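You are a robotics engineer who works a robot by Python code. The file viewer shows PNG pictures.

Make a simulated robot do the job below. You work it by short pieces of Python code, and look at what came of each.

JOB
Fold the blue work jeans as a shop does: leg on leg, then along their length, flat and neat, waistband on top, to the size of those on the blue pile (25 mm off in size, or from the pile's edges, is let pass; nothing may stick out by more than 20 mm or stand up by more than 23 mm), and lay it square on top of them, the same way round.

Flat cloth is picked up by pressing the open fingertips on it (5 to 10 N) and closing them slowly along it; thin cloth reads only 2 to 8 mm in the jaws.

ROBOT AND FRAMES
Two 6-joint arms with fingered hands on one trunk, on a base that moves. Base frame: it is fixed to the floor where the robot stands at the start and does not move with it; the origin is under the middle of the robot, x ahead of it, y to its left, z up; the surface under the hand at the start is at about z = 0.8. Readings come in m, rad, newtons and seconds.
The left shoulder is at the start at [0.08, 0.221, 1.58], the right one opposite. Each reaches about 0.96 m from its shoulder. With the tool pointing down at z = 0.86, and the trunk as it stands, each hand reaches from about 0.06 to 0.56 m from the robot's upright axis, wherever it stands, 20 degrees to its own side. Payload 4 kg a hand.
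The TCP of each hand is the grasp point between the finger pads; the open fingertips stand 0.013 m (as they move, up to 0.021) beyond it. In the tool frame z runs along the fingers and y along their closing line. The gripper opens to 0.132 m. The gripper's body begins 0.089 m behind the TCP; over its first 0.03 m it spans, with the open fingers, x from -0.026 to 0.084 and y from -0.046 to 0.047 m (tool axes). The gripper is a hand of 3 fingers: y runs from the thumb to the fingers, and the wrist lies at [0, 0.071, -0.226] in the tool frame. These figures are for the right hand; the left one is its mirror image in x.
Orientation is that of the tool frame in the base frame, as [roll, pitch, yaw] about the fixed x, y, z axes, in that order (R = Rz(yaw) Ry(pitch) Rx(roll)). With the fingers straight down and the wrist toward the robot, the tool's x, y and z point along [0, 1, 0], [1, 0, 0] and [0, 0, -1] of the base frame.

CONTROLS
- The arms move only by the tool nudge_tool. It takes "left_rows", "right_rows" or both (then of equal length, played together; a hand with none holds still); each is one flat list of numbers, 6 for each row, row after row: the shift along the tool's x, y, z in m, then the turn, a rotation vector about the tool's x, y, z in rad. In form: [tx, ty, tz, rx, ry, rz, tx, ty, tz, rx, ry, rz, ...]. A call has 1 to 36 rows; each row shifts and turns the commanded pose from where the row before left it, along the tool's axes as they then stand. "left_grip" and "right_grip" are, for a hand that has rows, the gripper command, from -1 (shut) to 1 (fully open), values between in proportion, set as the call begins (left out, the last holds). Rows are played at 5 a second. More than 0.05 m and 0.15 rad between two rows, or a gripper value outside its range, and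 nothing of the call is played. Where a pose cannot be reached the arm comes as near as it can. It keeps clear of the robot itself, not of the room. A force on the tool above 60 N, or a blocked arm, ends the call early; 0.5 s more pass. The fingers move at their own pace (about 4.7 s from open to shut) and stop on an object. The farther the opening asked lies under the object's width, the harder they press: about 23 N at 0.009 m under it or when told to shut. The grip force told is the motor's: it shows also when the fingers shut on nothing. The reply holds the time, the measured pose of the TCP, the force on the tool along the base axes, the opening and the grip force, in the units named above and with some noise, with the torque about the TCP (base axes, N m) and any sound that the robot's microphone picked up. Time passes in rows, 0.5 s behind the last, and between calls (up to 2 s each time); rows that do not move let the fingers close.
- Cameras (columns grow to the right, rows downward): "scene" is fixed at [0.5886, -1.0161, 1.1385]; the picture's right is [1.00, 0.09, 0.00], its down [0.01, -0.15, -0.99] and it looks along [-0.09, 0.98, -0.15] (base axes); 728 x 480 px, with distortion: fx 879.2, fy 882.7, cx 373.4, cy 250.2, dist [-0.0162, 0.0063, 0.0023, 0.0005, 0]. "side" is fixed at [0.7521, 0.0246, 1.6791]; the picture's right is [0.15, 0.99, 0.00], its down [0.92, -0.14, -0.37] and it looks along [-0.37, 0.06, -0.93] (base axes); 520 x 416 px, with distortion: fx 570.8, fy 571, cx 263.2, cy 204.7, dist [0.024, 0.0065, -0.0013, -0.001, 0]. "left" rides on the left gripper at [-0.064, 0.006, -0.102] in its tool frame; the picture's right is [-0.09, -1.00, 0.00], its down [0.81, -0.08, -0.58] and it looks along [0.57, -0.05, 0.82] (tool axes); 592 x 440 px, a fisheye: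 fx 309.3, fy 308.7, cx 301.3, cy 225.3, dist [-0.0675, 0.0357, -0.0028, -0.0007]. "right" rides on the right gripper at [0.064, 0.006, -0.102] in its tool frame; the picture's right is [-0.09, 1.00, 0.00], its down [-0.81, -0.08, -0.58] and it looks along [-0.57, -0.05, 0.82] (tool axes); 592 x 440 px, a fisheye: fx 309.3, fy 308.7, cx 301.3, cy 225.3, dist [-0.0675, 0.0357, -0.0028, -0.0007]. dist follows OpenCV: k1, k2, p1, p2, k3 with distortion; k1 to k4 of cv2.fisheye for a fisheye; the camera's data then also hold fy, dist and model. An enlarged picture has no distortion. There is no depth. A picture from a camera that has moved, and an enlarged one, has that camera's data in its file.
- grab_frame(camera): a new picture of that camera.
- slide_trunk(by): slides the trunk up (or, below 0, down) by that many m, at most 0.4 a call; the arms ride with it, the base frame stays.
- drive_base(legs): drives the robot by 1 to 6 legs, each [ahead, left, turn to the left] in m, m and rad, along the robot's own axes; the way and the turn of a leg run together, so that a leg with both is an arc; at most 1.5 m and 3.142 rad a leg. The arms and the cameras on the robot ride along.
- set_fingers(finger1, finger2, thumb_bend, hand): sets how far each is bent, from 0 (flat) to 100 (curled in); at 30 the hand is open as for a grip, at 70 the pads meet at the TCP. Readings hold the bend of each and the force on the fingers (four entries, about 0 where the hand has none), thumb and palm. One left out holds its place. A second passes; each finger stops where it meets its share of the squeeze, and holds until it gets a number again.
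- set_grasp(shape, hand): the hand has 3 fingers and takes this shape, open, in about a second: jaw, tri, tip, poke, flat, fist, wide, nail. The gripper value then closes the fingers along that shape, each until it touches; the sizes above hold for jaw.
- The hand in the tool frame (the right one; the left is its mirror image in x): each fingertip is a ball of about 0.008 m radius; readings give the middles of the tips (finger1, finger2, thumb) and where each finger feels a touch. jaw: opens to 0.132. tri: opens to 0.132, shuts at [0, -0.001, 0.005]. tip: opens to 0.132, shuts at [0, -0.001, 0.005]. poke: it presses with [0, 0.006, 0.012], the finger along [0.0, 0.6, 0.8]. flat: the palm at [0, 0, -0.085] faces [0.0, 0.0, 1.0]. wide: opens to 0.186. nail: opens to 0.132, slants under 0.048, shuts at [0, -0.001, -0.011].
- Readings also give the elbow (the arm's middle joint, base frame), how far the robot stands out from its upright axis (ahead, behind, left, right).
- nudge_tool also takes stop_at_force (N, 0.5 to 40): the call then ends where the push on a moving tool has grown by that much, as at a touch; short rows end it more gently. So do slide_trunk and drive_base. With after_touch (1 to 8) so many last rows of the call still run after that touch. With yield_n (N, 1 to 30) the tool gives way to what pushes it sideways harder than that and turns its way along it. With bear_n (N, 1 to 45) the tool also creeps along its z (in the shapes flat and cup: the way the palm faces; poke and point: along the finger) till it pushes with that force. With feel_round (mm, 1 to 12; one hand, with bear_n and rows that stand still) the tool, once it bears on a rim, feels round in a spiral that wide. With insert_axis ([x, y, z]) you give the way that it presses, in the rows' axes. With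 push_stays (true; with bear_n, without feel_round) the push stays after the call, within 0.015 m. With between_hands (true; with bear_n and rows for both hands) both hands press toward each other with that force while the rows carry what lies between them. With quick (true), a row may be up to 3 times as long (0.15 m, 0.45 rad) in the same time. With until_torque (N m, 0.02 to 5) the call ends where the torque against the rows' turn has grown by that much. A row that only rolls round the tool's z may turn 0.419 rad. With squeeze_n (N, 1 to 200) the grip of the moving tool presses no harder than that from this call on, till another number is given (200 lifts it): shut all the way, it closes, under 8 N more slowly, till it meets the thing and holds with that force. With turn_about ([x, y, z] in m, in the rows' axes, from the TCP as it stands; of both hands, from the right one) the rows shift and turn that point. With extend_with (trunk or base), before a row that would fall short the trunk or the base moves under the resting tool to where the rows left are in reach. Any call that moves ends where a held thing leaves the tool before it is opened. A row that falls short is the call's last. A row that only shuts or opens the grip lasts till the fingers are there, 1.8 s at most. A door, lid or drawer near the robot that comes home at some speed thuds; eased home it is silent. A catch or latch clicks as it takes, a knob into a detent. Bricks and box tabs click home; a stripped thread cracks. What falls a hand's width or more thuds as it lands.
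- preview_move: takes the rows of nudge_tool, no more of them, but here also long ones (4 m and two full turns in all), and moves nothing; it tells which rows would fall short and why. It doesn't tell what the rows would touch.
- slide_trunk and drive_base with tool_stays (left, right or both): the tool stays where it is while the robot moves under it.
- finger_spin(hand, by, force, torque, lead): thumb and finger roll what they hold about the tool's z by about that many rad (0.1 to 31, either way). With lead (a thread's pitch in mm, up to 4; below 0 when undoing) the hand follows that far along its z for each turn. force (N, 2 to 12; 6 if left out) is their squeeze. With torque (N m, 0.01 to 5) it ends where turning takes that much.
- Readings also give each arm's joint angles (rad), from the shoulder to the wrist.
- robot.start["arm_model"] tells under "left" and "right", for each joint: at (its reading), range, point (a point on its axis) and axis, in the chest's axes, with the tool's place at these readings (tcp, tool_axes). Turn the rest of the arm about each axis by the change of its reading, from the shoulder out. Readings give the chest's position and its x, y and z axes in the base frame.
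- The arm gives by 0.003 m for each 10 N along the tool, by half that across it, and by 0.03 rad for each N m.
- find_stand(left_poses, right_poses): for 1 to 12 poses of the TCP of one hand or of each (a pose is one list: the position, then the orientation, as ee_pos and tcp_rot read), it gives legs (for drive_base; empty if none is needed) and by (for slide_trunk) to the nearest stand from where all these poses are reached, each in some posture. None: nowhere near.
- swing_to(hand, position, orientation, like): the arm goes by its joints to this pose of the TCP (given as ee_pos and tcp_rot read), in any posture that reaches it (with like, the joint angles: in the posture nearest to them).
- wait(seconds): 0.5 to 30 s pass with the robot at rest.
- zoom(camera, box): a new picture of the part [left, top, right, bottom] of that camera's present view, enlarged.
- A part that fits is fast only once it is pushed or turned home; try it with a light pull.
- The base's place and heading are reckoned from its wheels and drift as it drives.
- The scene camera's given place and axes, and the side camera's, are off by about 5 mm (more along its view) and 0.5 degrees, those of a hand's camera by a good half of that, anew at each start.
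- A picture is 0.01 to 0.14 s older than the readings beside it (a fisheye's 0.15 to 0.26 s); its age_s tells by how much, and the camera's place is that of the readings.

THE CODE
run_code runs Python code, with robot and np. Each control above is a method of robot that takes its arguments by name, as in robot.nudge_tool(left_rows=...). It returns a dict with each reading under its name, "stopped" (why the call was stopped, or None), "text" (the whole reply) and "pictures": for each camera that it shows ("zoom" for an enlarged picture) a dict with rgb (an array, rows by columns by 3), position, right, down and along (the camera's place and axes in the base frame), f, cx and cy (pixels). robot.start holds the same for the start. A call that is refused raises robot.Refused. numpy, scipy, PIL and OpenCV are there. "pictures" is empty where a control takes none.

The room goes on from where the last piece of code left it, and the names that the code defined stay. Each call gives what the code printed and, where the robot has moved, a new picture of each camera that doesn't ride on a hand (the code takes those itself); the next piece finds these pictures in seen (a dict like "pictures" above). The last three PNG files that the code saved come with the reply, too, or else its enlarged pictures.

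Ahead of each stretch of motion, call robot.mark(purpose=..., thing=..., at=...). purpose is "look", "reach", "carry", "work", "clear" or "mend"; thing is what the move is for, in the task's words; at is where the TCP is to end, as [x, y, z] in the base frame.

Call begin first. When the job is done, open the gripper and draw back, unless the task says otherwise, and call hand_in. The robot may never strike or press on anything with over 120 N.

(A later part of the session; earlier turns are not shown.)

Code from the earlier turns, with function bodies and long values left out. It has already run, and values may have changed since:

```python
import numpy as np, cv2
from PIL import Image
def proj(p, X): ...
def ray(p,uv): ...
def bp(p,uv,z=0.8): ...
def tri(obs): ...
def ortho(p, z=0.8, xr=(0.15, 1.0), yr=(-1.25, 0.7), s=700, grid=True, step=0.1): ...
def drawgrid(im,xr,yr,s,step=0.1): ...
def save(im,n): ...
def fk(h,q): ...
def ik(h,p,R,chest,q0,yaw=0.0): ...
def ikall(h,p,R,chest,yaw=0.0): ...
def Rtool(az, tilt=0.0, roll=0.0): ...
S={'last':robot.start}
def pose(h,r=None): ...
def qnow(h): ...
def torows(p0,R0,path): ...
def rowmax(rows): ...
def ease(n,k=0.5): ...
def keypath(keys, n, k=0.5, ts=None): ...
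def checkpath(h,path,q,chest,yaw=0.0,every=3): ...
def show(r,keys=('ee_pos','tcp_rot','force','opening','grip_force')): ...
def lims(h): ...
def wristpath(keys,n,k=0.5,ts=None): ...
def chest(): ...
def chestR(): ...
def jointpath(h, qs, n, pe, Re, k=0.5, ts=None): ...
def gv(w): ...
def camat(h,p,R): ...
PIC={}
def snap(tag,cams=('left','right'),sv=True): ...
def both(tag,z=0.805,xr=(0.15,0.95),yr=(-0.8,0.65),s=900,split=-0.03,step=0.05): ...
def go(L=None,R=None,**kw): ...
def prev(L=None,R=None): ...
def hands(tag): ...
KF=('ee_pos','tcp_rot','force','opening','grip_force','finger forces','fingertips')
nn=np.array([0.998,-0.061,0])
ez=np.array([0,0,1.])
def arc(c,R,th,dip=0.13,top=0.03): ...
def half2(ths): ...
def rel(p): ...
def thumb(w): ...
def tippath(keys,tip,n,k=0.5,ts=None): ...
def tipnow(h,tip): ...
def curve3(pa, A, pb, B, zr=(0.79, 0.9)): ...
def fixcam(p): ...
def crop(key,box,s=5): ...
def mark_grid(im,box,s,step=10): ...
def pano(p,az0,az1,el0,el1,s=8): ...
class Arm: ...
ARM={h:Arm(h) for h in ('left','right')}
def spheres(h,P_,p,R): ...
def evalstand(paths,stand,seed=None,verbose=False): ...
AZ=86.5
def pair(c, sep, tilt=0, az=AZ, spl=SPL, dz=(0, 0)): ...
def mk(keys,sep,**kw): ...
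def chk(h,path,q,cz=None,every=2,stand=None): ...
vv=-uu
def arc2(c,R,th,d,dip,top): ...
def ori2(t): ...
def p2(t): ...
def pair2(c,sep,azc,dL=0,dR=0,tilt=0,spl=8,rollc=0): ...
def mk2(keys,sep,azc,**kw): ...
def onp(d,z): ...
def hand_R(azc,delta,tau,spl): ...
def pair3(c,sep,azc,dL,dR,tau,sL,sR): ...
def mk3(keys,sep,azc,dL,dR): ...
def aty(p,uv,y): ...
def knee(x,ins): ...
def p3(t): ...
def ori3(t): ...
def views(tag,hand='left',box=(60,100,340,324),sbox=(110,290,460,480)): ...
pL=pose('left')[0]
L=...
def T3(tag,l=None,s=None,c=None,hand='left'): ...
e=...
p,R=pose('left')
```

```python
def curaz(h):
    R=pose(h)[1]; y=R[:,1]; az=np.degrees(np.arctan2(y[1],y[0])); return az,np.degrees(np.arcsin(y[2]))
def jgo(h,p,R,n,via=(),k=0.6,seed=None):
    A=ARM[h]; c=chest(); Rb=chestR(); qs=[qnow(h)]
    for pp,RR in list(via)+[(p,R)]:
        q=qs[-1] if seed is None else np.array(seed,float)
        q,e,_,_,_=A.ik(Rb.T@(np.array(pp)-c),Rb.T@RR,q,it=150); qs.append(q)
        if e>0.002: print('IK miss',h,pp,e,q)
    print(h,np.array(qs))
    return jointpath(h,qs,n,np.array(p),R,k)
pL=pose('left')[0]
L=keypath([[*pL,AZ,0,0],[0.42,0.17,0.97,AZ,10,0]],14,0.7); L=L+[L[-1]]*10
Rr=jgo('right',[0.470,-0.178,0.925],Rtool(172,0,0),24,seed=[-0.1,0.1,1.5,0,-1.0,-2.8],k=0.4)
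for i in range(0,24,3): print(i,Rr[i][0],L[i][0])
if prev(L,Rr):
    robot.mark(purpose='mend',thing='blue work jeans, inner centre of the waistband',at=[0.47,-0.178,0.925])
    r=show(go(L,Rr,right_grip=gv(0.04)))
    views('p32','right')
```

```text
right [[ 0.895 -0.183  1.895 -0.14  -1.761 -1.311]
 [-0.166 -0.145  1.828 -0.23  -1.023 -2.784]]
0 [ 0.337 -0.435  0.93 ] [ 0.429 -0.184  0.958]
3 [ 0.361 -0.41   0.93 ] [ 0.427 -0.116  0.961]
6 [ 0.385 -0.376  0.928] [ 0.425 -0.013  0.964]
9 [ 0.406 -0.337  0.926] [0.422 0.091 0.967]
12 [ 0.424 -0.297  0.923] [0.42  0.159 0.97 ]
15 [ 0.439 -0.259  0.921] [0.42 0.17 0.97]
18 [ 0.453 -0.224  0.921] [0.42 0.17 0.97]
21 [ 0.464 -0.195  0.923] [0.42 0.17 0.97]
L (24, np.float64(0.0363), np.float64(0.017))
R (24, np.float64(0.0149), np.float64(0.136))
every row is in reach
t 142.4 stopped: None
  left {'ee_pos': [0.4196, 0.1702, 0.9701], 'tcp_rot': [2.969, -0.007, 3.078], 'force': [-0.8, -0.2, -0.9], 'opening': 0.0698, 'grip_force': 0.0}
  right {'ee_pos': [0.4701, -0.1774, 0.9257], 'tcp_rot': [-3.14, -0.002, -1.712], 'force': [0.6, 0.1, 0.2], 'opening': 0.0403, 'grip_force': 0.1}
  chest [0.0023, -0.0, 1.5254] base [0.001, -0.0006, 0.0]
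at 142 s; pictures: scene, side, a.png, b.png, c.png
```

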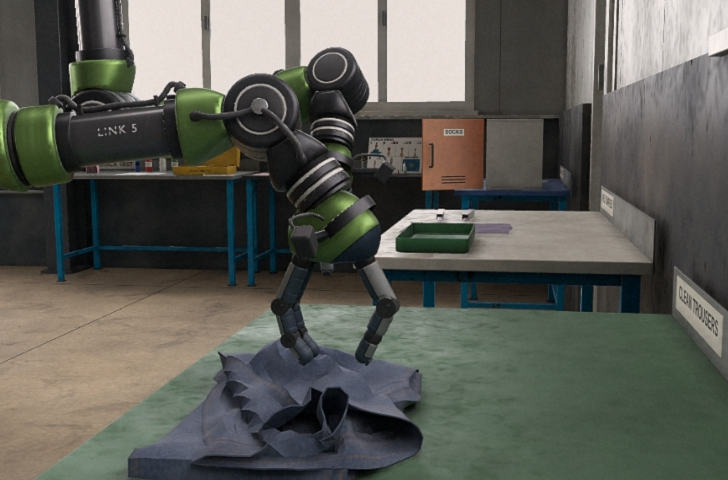

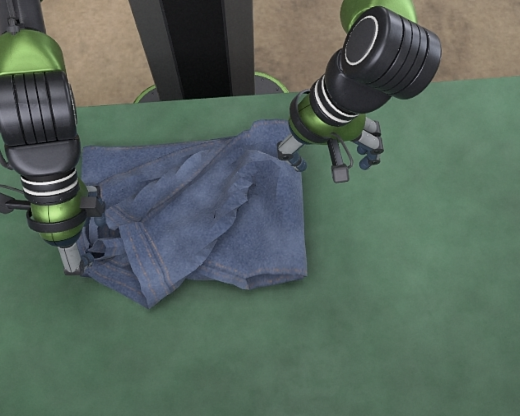

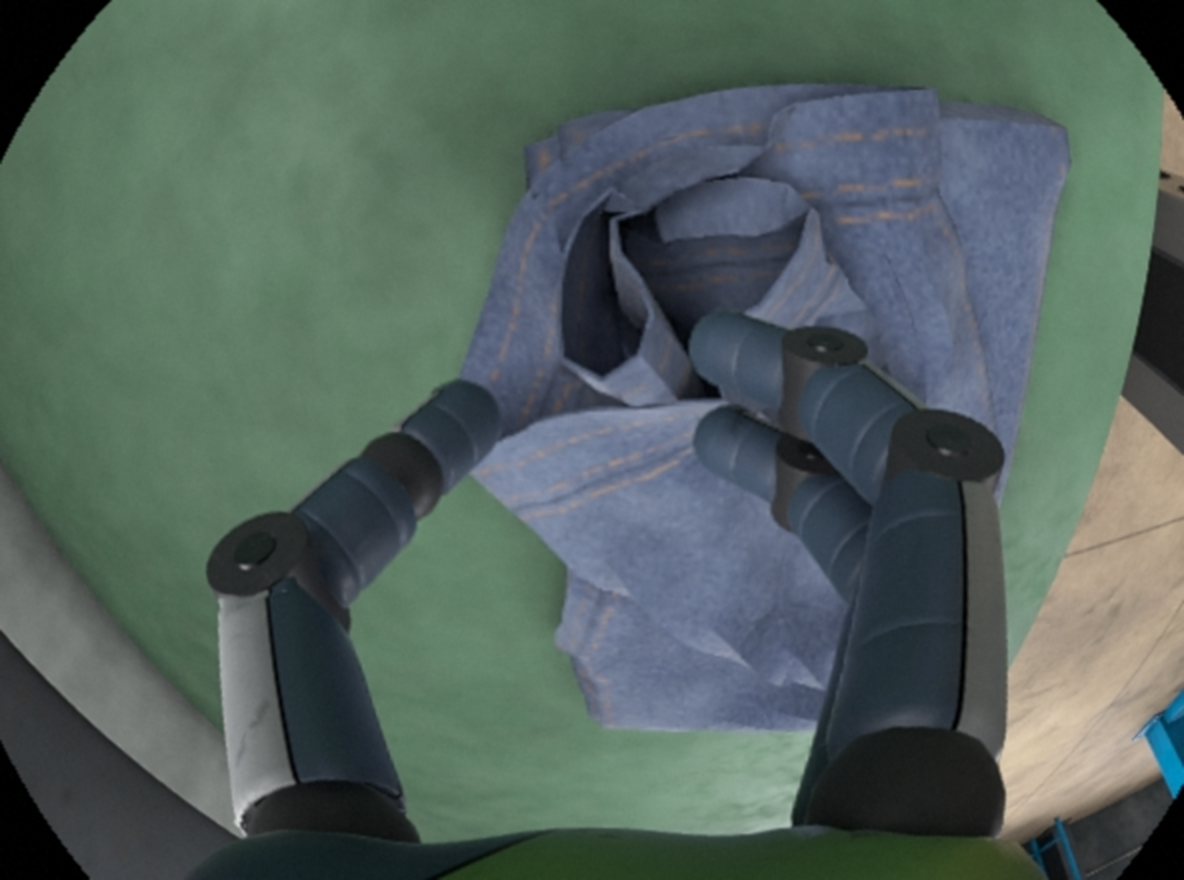

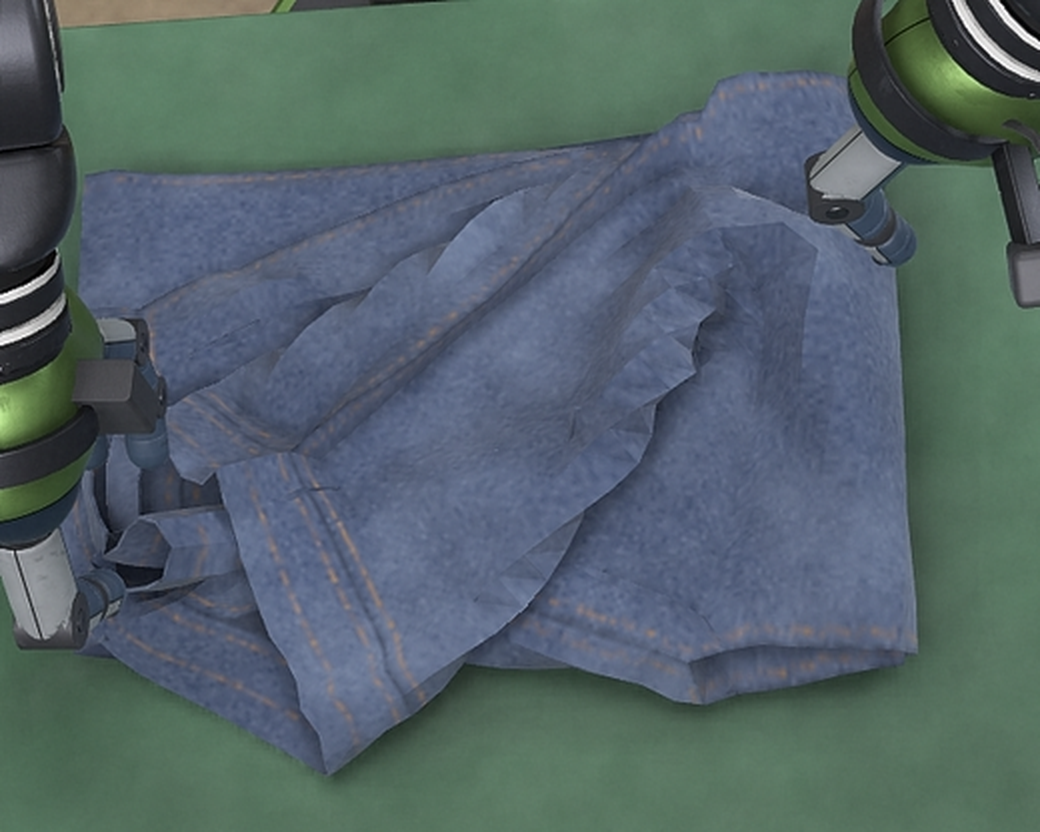

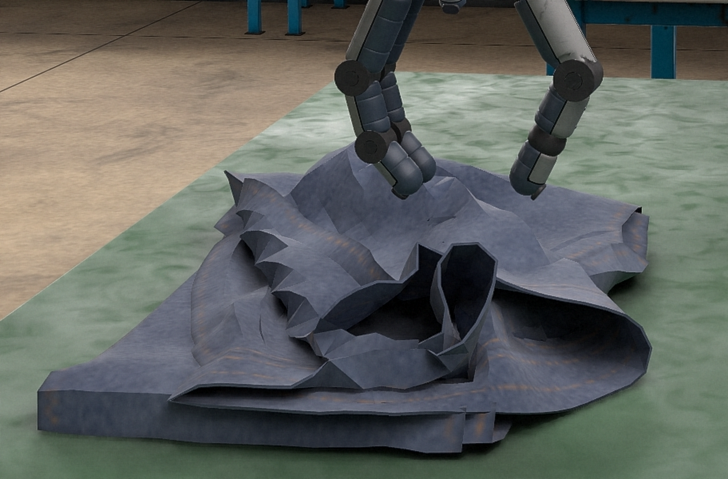

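```python
for nm,a in {'F tip':((603,378),(168,550),(470,243)),'F near':((640,355),(148,518),(445,250)),'F far':((563,356),None,(496,262))}.items(): print(nm,T3('p32',*a,hand='right'))
pR=pose('right')[0]
e=np.array([0.470,-0.173,0.871])
Rr=keypath([[*pR,172,0,0],[*e,172,0,0]],6,0.7)
robot.mark(purpose='mend',thing='blue work jeans, inner centre of the waistband',at=list(e))
r=show(go(None,Rr))
r=show(robot.nudge_tool(right_rows=[0]*6*9,right_grip=-1,squeeze_n=8))
views('p33','right')
```

```text
F tip (array([ 0.471, -0.166,  0.885]), array([0.002, 0.001, 0.003]))
F near (array([ 0.459, -0.172,  0.884]), array([0.003, 0.001, 0.002]))
F far (array([ 0.482, -0.172,  0.878]), array([0.001, 0.001]))
t 144.2 stopped: None
  left {'ee_pos': [0.4195, 0.1702, 0.9701], 'tcp_rot': [2.969, -0.007, 3.078], 'force': [-0.5, 0.0, -0.5], 'opening': 0.0698, 'grip_force': 0.0}
  right {'ee_pos': [0.4699, -0.1726, 0.8714], 'tcp_rot': [-3.142, -0.002, -1.712], 'force': [1.3, 0.2, 1.2], 'opening': 0.0403, 'grip_force': 0.1}
  chest [0.0022, -0.0, 1.5254] base [0.001, -0.0006, 0.0]
t 147.9 stopped: None
  left {'ee_pos': [0.4196, 0.1702, 0.9701], 'tcp_rot': [2.969, -0.007, 3.078], 'force': [-0.7, -0.1, -0.6], 'opening': 0.0698, 'grip_force': 0.1}
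  right {'ee_pos': [0.4699, -0.1727, 0.8716], 'tcp_rot': [-3.142, -0.002, -1.712], 'force': [0.8, 0.9, 0.6], 'opening': 0.0, 'grip_force': 7.6}
  chest [0.0023, -0.0, 1.5254] base [0.001, -0.0006, 0.0]
at 148 s; pictures: scene, side, a.png, b.png, c.png
```

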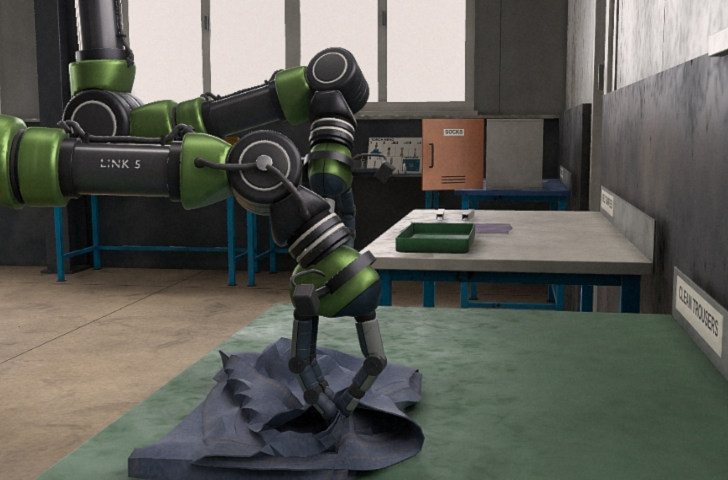

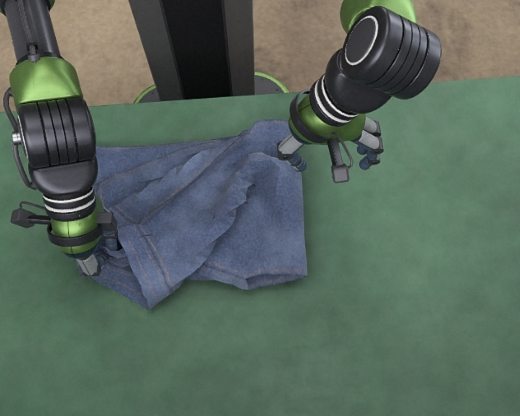

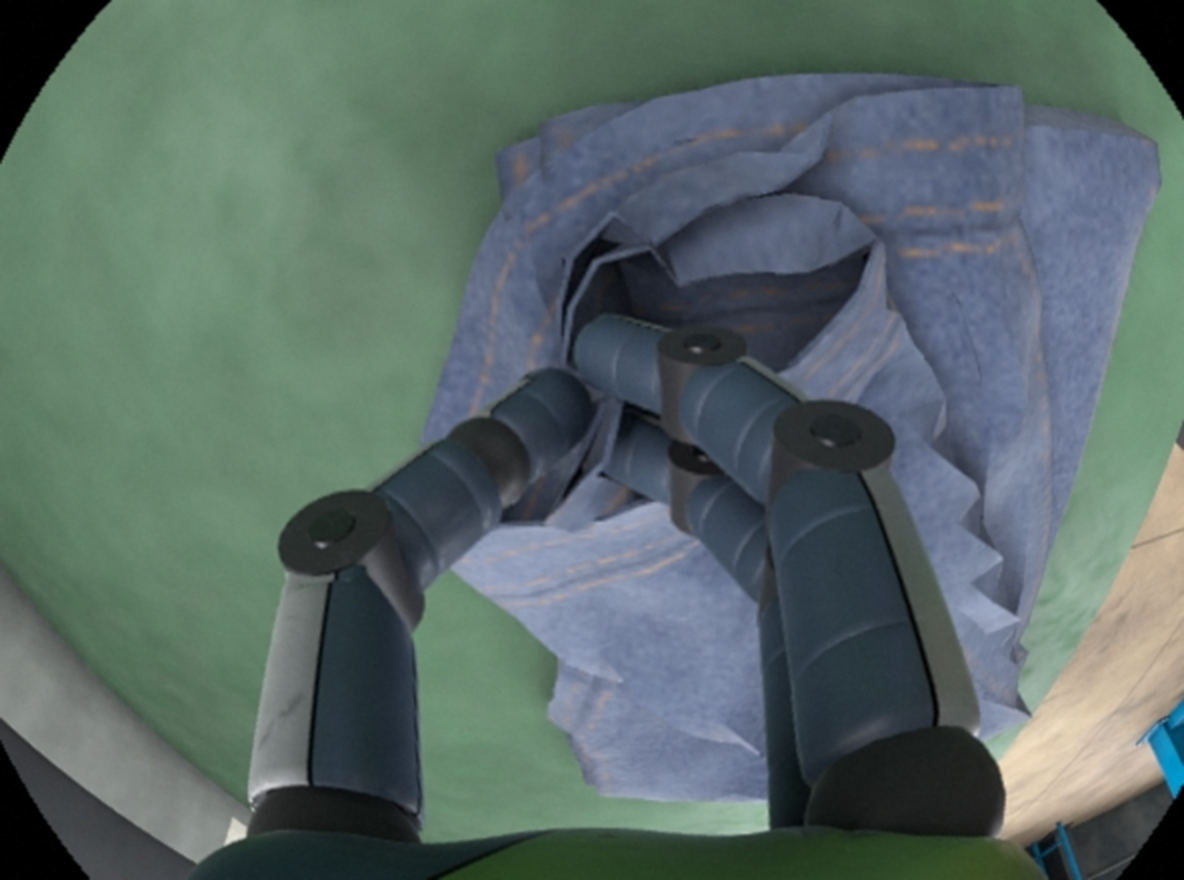

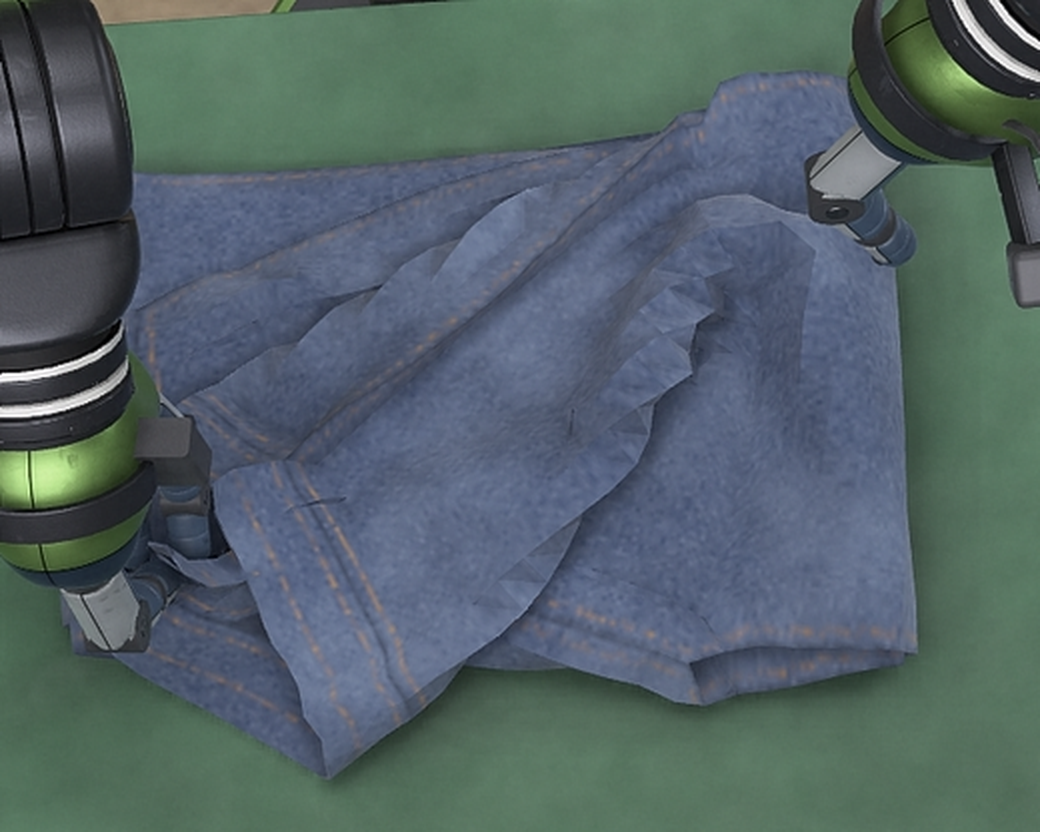

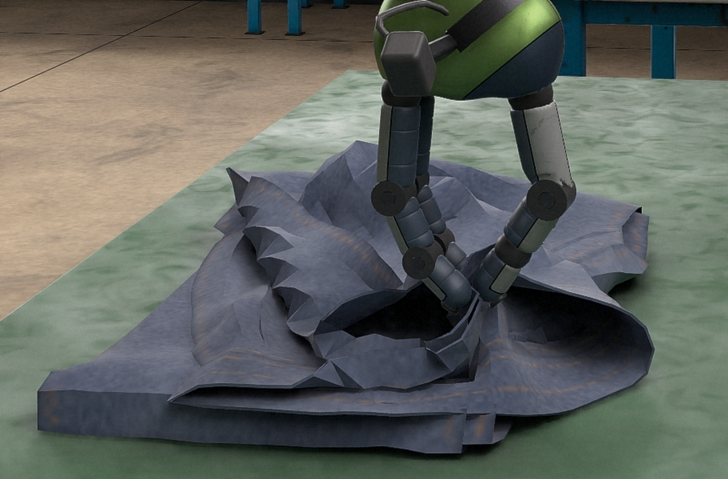

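```python
pR=pose('right')[0]
def sn(s,n,z): return s*vv+n*nn+z*ez
e=sn(-0.200,0.520,0.843)
Rr=keypath([[*pR,172,0,0],[*sn(-0.175,0.503,0.868),168,14,0],[*e,165,28,0]],10,0.7)
chk('right',Rr,qnow('right'),every=0)
if prev(None,Rr):
    robot.mark(purpose='mend',thing='blue work jeans, inner centre of the waistband',at=list(e))
    r=show(go(None,Rr))
    views('p34','right')
```

```text
right err 0.0000 margin 0.09 step 0.09
R (10, np.float64(0.0101), np.float64(0.07))
every row is in reach
t 150.7 stopped: None
  left {'ee_pos': [0.4197, 0.1702, 0.9705], 'tcp_rot': [2.969, -0.007, 3.078], 'force': [-0.6, 0.0, -0.7], 'opening': 0.0698, 'grip_force': 0.0}
  right {'ee_pos': [0.5068, -0.2305, 0.8432], 'tcp_rot': [2.655, 0.003, -1.834], 'force': [-0.8, 2.6, -1.1], 'opening': 0.0, 'grip_force': 8.2}
  chest [0.0033, 0.0001, 1.5254] base [0.001, -0.0006, 0.0]
at 151 s; pictures: scene, side, a.png, b.png, c.png
```

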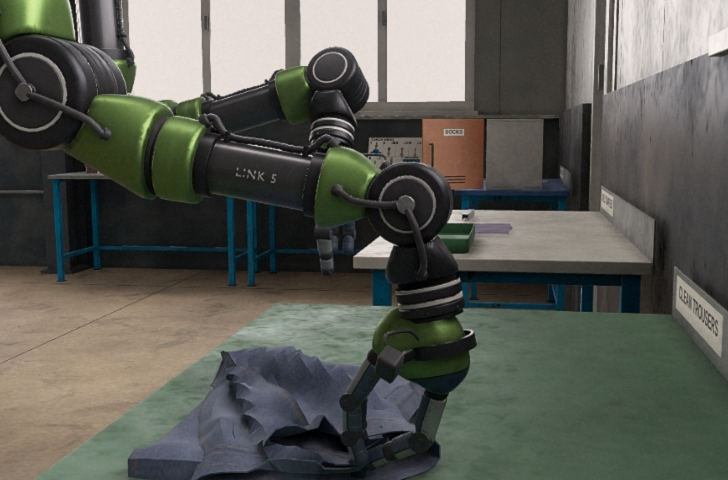

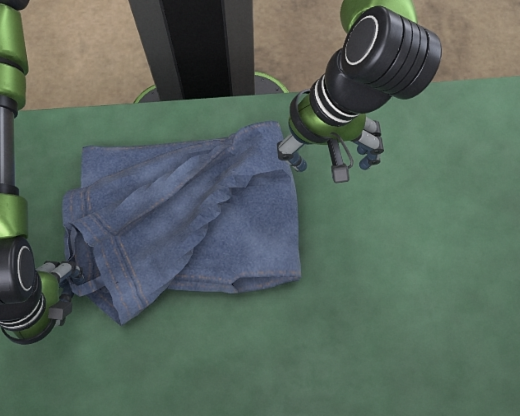

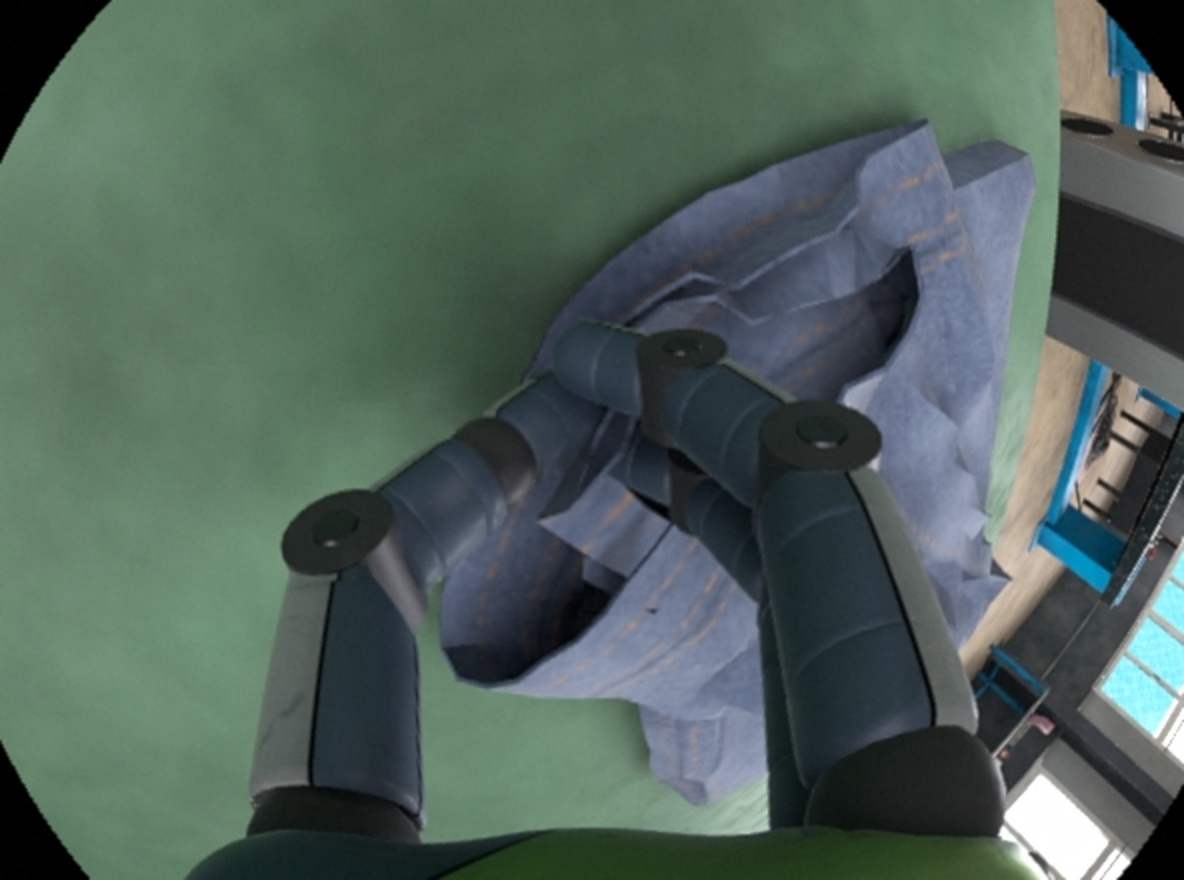

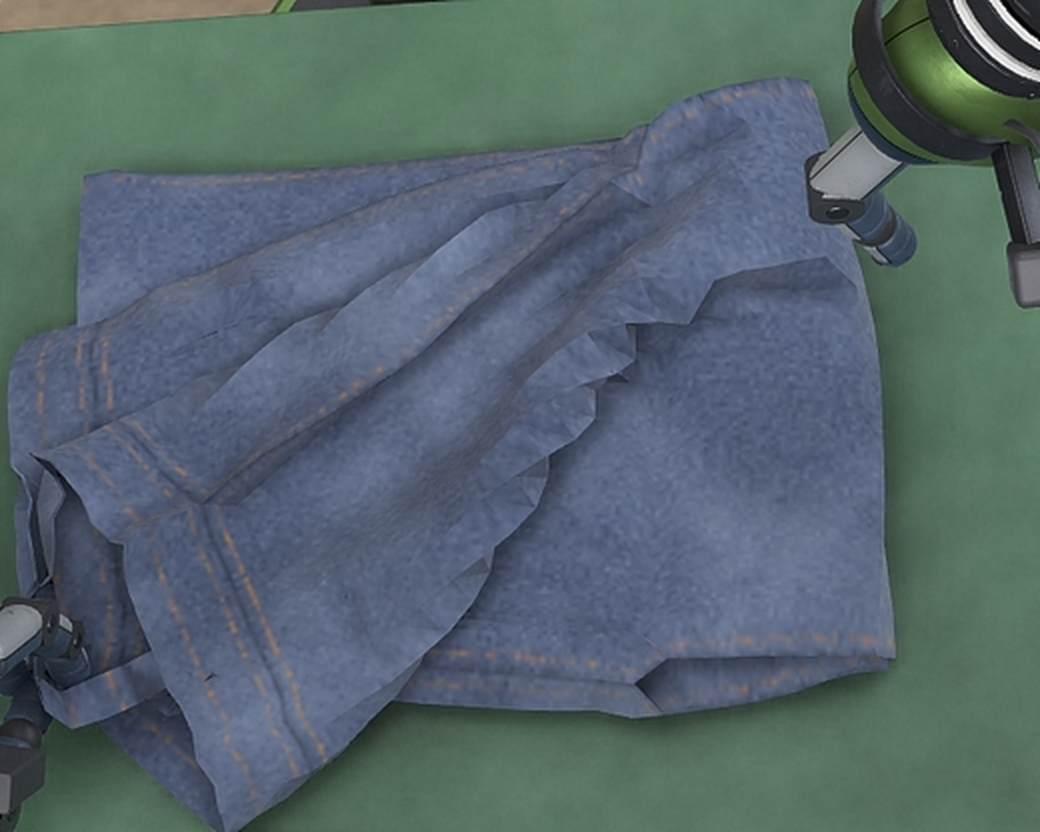

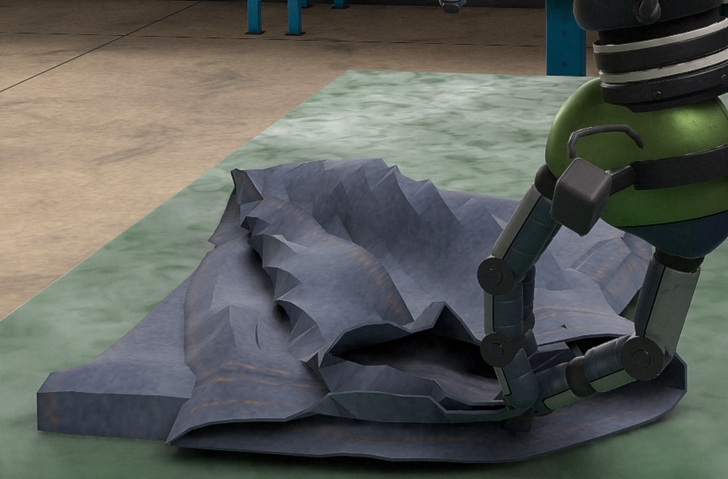

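```python
pR=pose('right')[0]
Rr=keypath([[*pR,165,28,0],[*(pR+np.array([0.002,0,0.008])),165,18,0],[*(pR+np.array([0.018,-0.004,0.03])),165,8,0],[*(pR+np.array([0.035,0.02,0.075])),165,0,0]],13,0.3,ts=[0,1.5,2.5,3.5])
if prev(None,Rr):
    robot.mark(purpose='mend',thing='blue work jeans, outer centre of the waistband',at=list(Rr[-1][0]))
    r=show(go(None,Rr,right_grip=gv(0.045)))
    views('p35','right',box=(40,110,320,334),sbox=(110,290,480,480))
```

```text
R (13, np.float64(0.0145), np.float64(0.058))
every row is in reach
t 153.8 stopped: None
  left {'ee_pos': [0.4197, 0.1702, 0.9705], 'tcp_rot': [2.969, -0.007, 3.078], 'force': [-0.5, 0.3, -0.7], 'opening': 0.0698, 'grip_force': 0.0}
  right {'ee_pos': [0.5423, -0.2107, 0.918], 'tcp_rot': [3.138, 0.002, -1.827], 'force': [0.0, -0.4, 0.1], 'opening': 0.0448, 'grip_force': 0.1}
  chest [0.0026, 0.0001, 1.5254] base [0.001, -0.0006, 0.0]
at 154 s; pictures: scene, side, a.png, b.png, c.png
```

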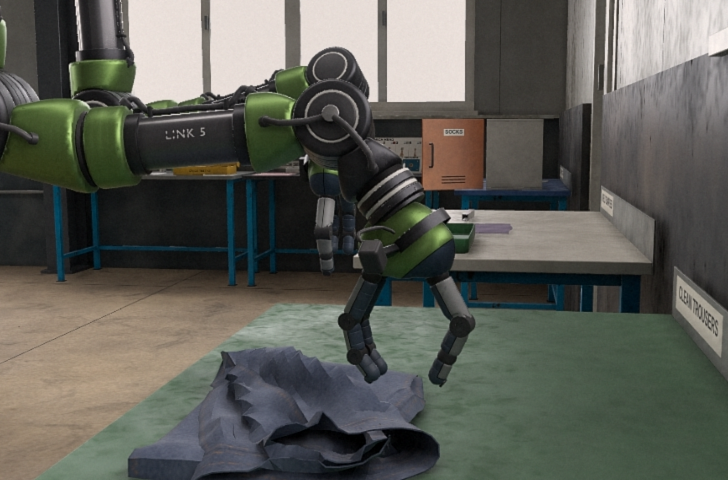

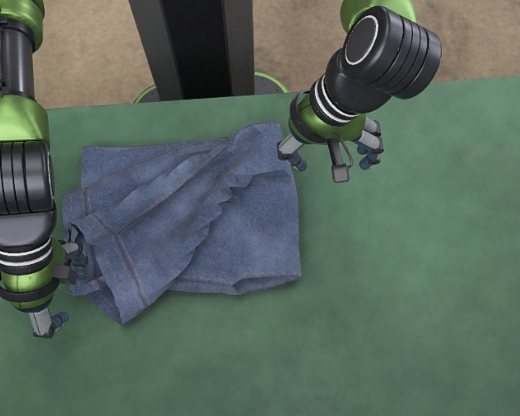

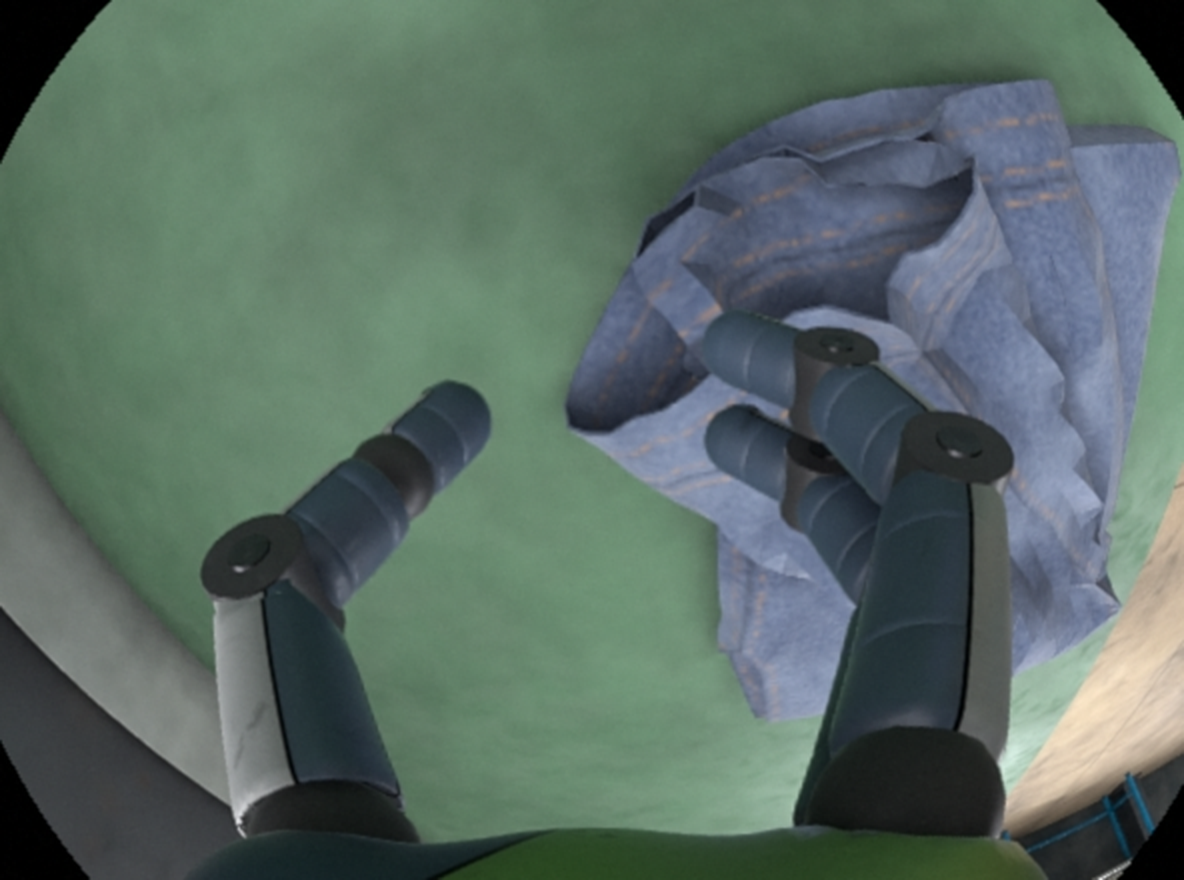

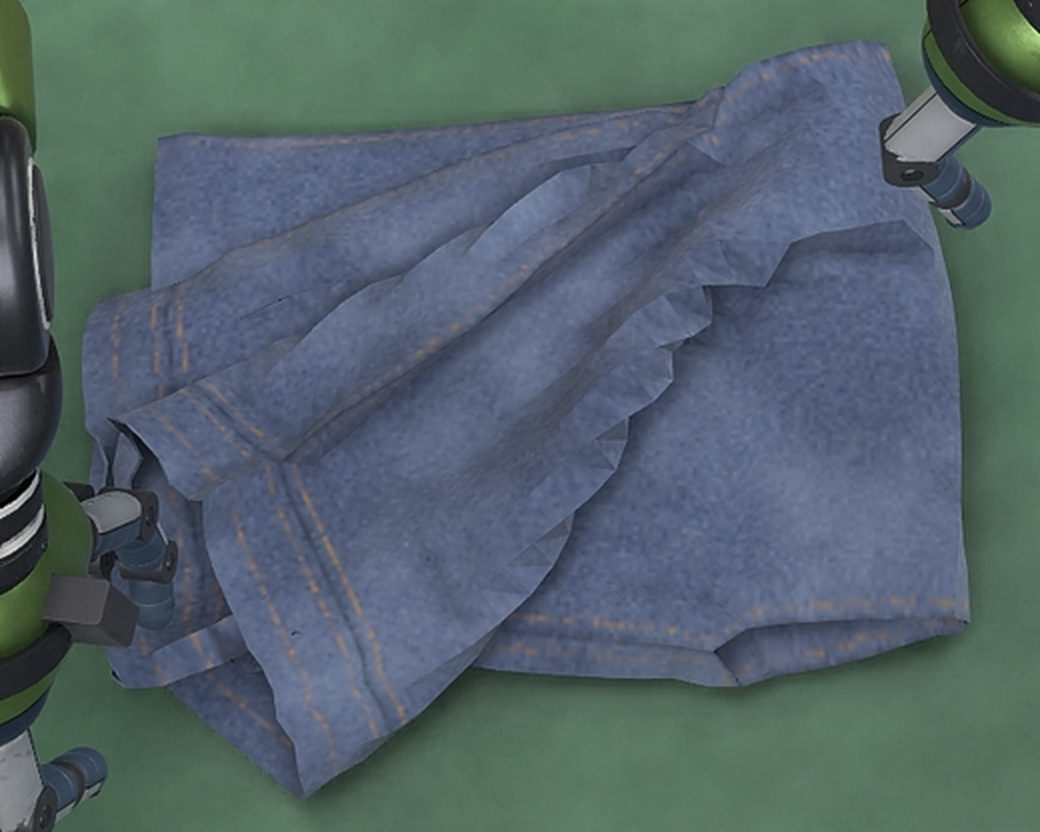

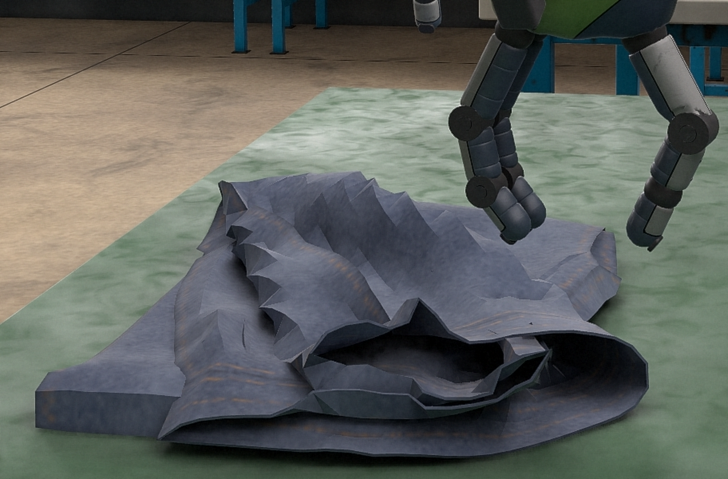

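```python
zz=robot.zoom(camera='right',box=[370,70,520,220])['pictures']['zoom']; save(zz['rgb'],'d.png')
for nm,a in {'C2 edge':((890,300),(203,497),(420,300)),'C2 edge b':((915,325),(205,495),(420,300)),'junction':((922,350),(283,462),(385,322)),'L3 fold':((972,170),(110,420),(305,358)),
             'L3 band mid':((893,262),(172,485),(388,328)),'L4 band':((830,307),(207,545),(447,335)),'C1':((1048,82),(88,320),(160,437)),'F tip':((640,255),(120,685),(552,352)),'B tip':((568,415),(305,797),(648,375)),
             'fold B inner':(None,(968,620),(612,232)),'fold B outer':(None,(885,45),(222,182))}.items():
    X,e=T3('p35',*a,hand='right'); print(nm,X,e,'s %.3f n %.3f'%(X@vv,X@nn))
```

```text
C2 edge [ 0.458 -0.187  0.863] [0.004 0.003 0.002] s -0.158 n 0.469
C2 edge b [ 0.456 -0.183  0.866] [0.002 0.001 0.002] s -0.155 n 0.466
junction [ 0.438 -0.157  0.842] [0.004 0.001 0.003] s -0.129 n 0.447
L3 fold [ 0.411 -0.223  0.847] [0.006 0.003 0.004] s -0.197 n 0.424
L3 band mid [ 0.448 -0.198  0.854] [0.006 0.003 0.004] s -0.171 n 0.459
L4 band [ 0.473 -0.187  0.848] [0.003 0.002 0.001] s -0.158 n 0.484
C1 [ 0.345 -0.243  0.811] [0.004 0.003 0.004] s -0.221 n 0.359
F tip [ 0.527 -0.222  0.854] [0.001 0.002 0.001] s -0.190 n 0.539
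B tip [ 0.573 -0.161  0.821] [0.001 0.001 0.001] s -0.126 n 0.582
fold B inner [0.541 0.115 0.818] [0.001 0.001] s 0.148 n 0.533
fold B outer [0.276 0.121 0.842] [0.004 0.004] s 0.138 n 0.268
at 154 s; pictures: d.png
```

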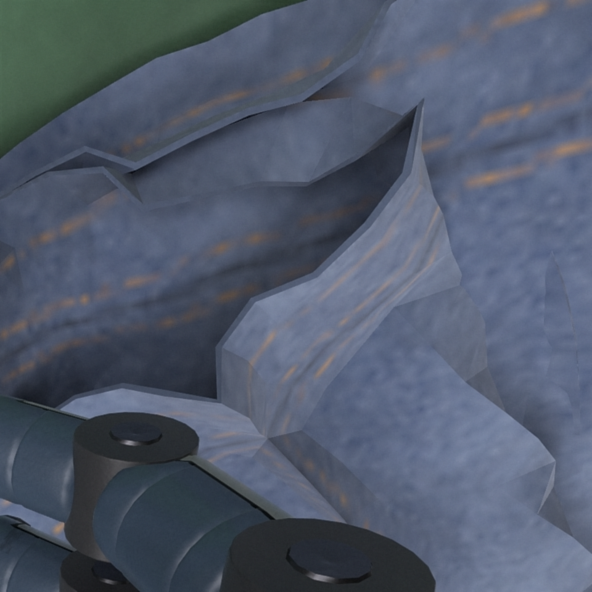

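```python
pR=pose('right')[0]
e=np.array([0.452,-0.177,0.851])
Rr=keypath([[*pR,165,0,0],[0.47,-0.183,0.905,173,0,0],[0.452,-0.177,0.878,175,0,0],[*e,175,0,0]],11,0.7)
if prev(None,Rr):
    robot.mark(purpose='mend',thing='blue work jeans, top side corner of the waistband',at=list(e))
    r=show(go(None,Rr))
    r=show(robot.nudge_tool(right_rows=[0]*6*9,right_grip=-1,squeeze_n=10))
    views('p36','right',box=(40,110,320,334),sbox=(110,290,480,480))
```

```text
R (11, np.float64(0.017), np.float64(0.028))
every row is in reach
t 156.4 stopped: None
  left {'ee_pos': [0.4196, 0.1701, 0.9706], 'tcp_rot': [2.969, -0.007, 3.078], 'force': [-0.7, 0.0, -0.8], 'opening': 0.0698, 'grip_force': 0.0}
  right {'ee_pos': [0.4524, -0.1772, 0.8507], 'tcp_rot': [-3.134, -0.005, -1.663], 'force': [0.5, 0.7, 0.7], 'opening': 0.0448, 'grip_force': 0.0}
  chest [0.0021, -0.0, 1.5254] base [0.001, -0.0006, 0.0]
t 160.5 stopped: None
  left {'ee_pos': [0.4197, 0.1702, 0.9705], 'tcp_rot': [2.969, -0.007, 3.078], 'force': [-0.6, 0.1, -0.9], 'opening': 0.0698, 'grip_force': 0.1}
  right {'ee_pos': [0.4524, -0.1771, 0.8507], 'tcp_rot': [-3.134, -0.005, -1.663], 'force': [0.2, 1.1, 0.2], 'opening': 0.0, 'grip_force': 9.8}
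  chest [0.0022, -0.0, 1.5254] base [0.001, -0.0006, 0.0]
at 161 s; pictures: scene, side, a.png, b.png, c.png
```

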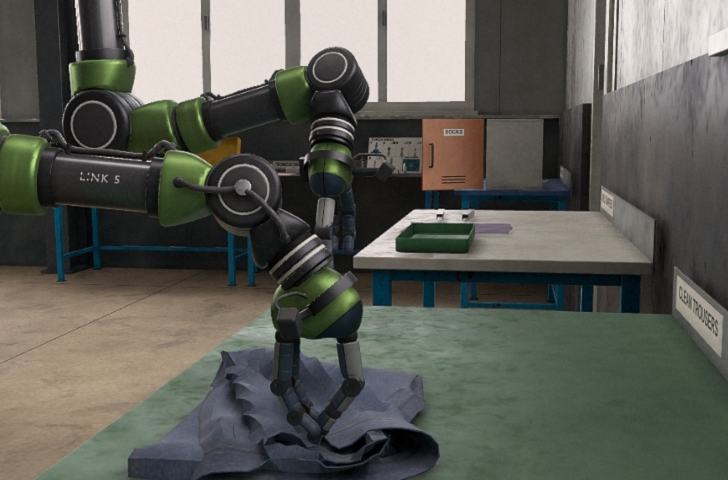

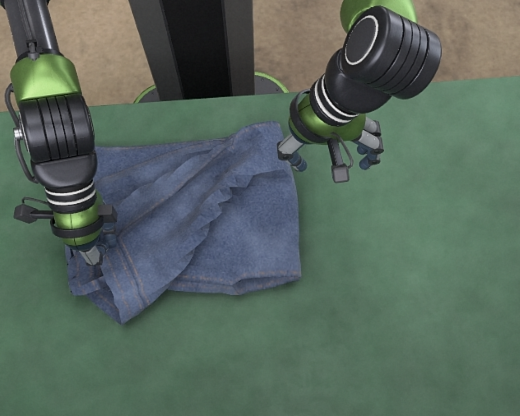

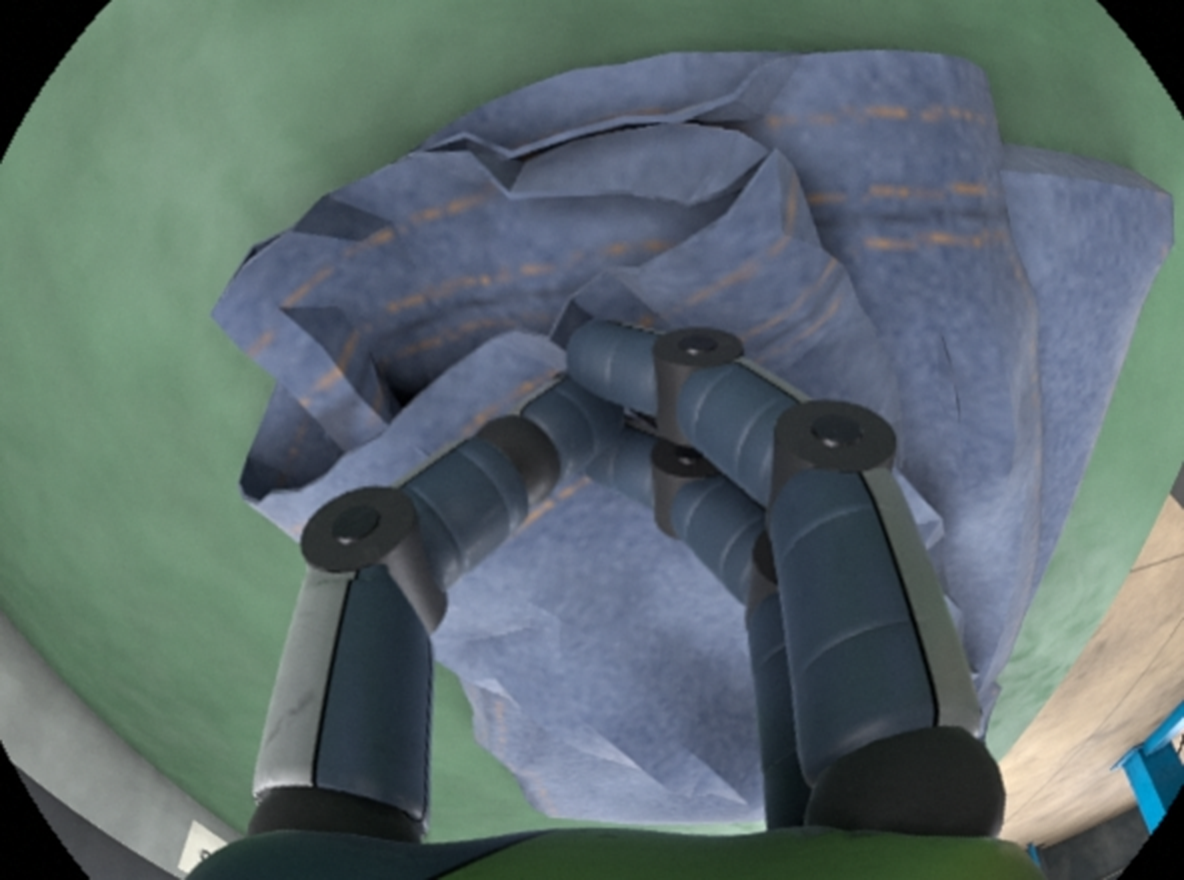

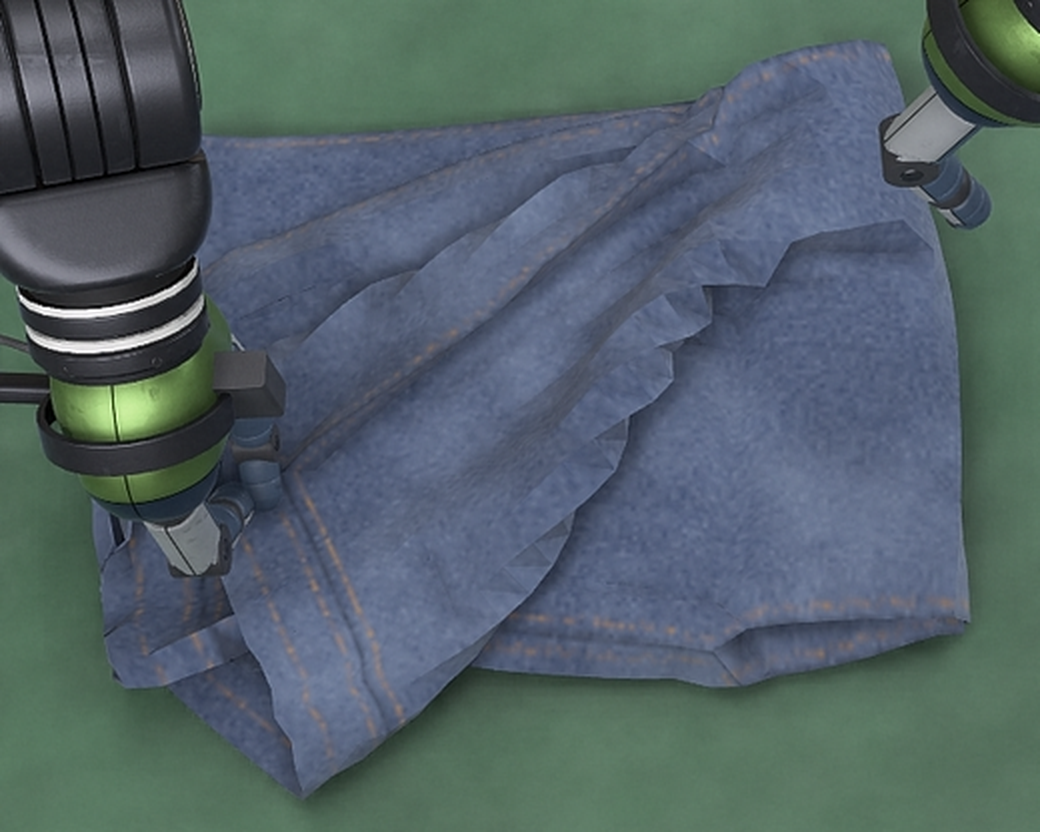

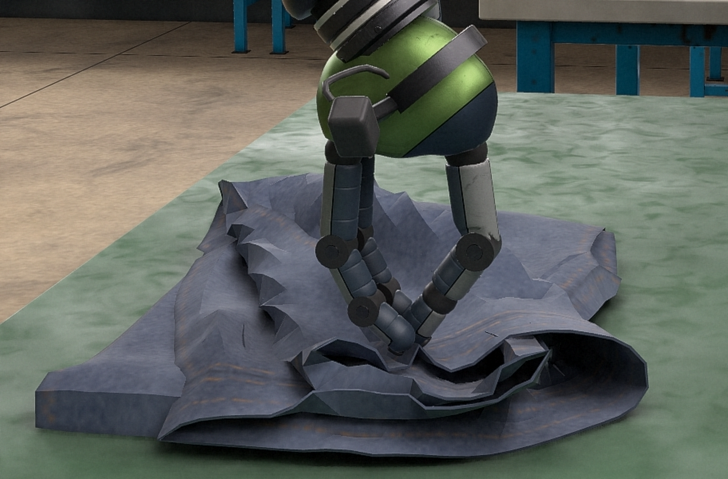

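```python
pR=pose('right')[0]
Rr=keypath([[*pR,175,0,0],[*(pR+np.array([-0.008,-0.003,0.03])),174,-3,0]],5,0.7)
robot.mark(purpose='mend',thing='blue work jeans, top side corner of the waistband',at=list(Rr[-1][0]))
r=show(go(None,Rr),keys=KF)
views('p37','right',box=(40,110,320,334),sbox=(210,370,410,480))
```

```text
t 162.1 stopped: None
  left {'ee_pos': [0.4197, 0.1701, 0.9705], 'tcp_rot': [2.969, -0.007, 3.078], 'force': [-0.6, -0.1, -0.6], 'opening': 0.0698, 'grip_force': 0.1, 'finger forces': [0.0, 0.0, 0.0, 0.1, 0.1, 0.1], 'fingertips': [[-0.0116, 0.0433, 0.0046], [0.0119, 0.0435, 0.0053], [0.0001, -0.0457, 0.0046]]}
  right {'ee_pos': [0.4442, -0.1801, 0.8813], 'tcp_rot': [-3.094, 0.002, -1.672], 'force': [1.5, -1.0, 0.1], 'opening': 0.0, 'grip_force': 2.4, 'finger forces': [0.0, 0.0, 0.0, 0.0, 0.0, 0.0], 'fingertips': [[0.0124, 0.0042, 0.0043], [-0.0119, 0.0036, 0.0054], [-0.0005, -0.0054, 0.0037]]}
  chest [0.002, 0.0, 1.5254] base [0.001, -0.0006, 0.0]
at 166 s; pictures: scene, side, a.png, b.png, c.png
```

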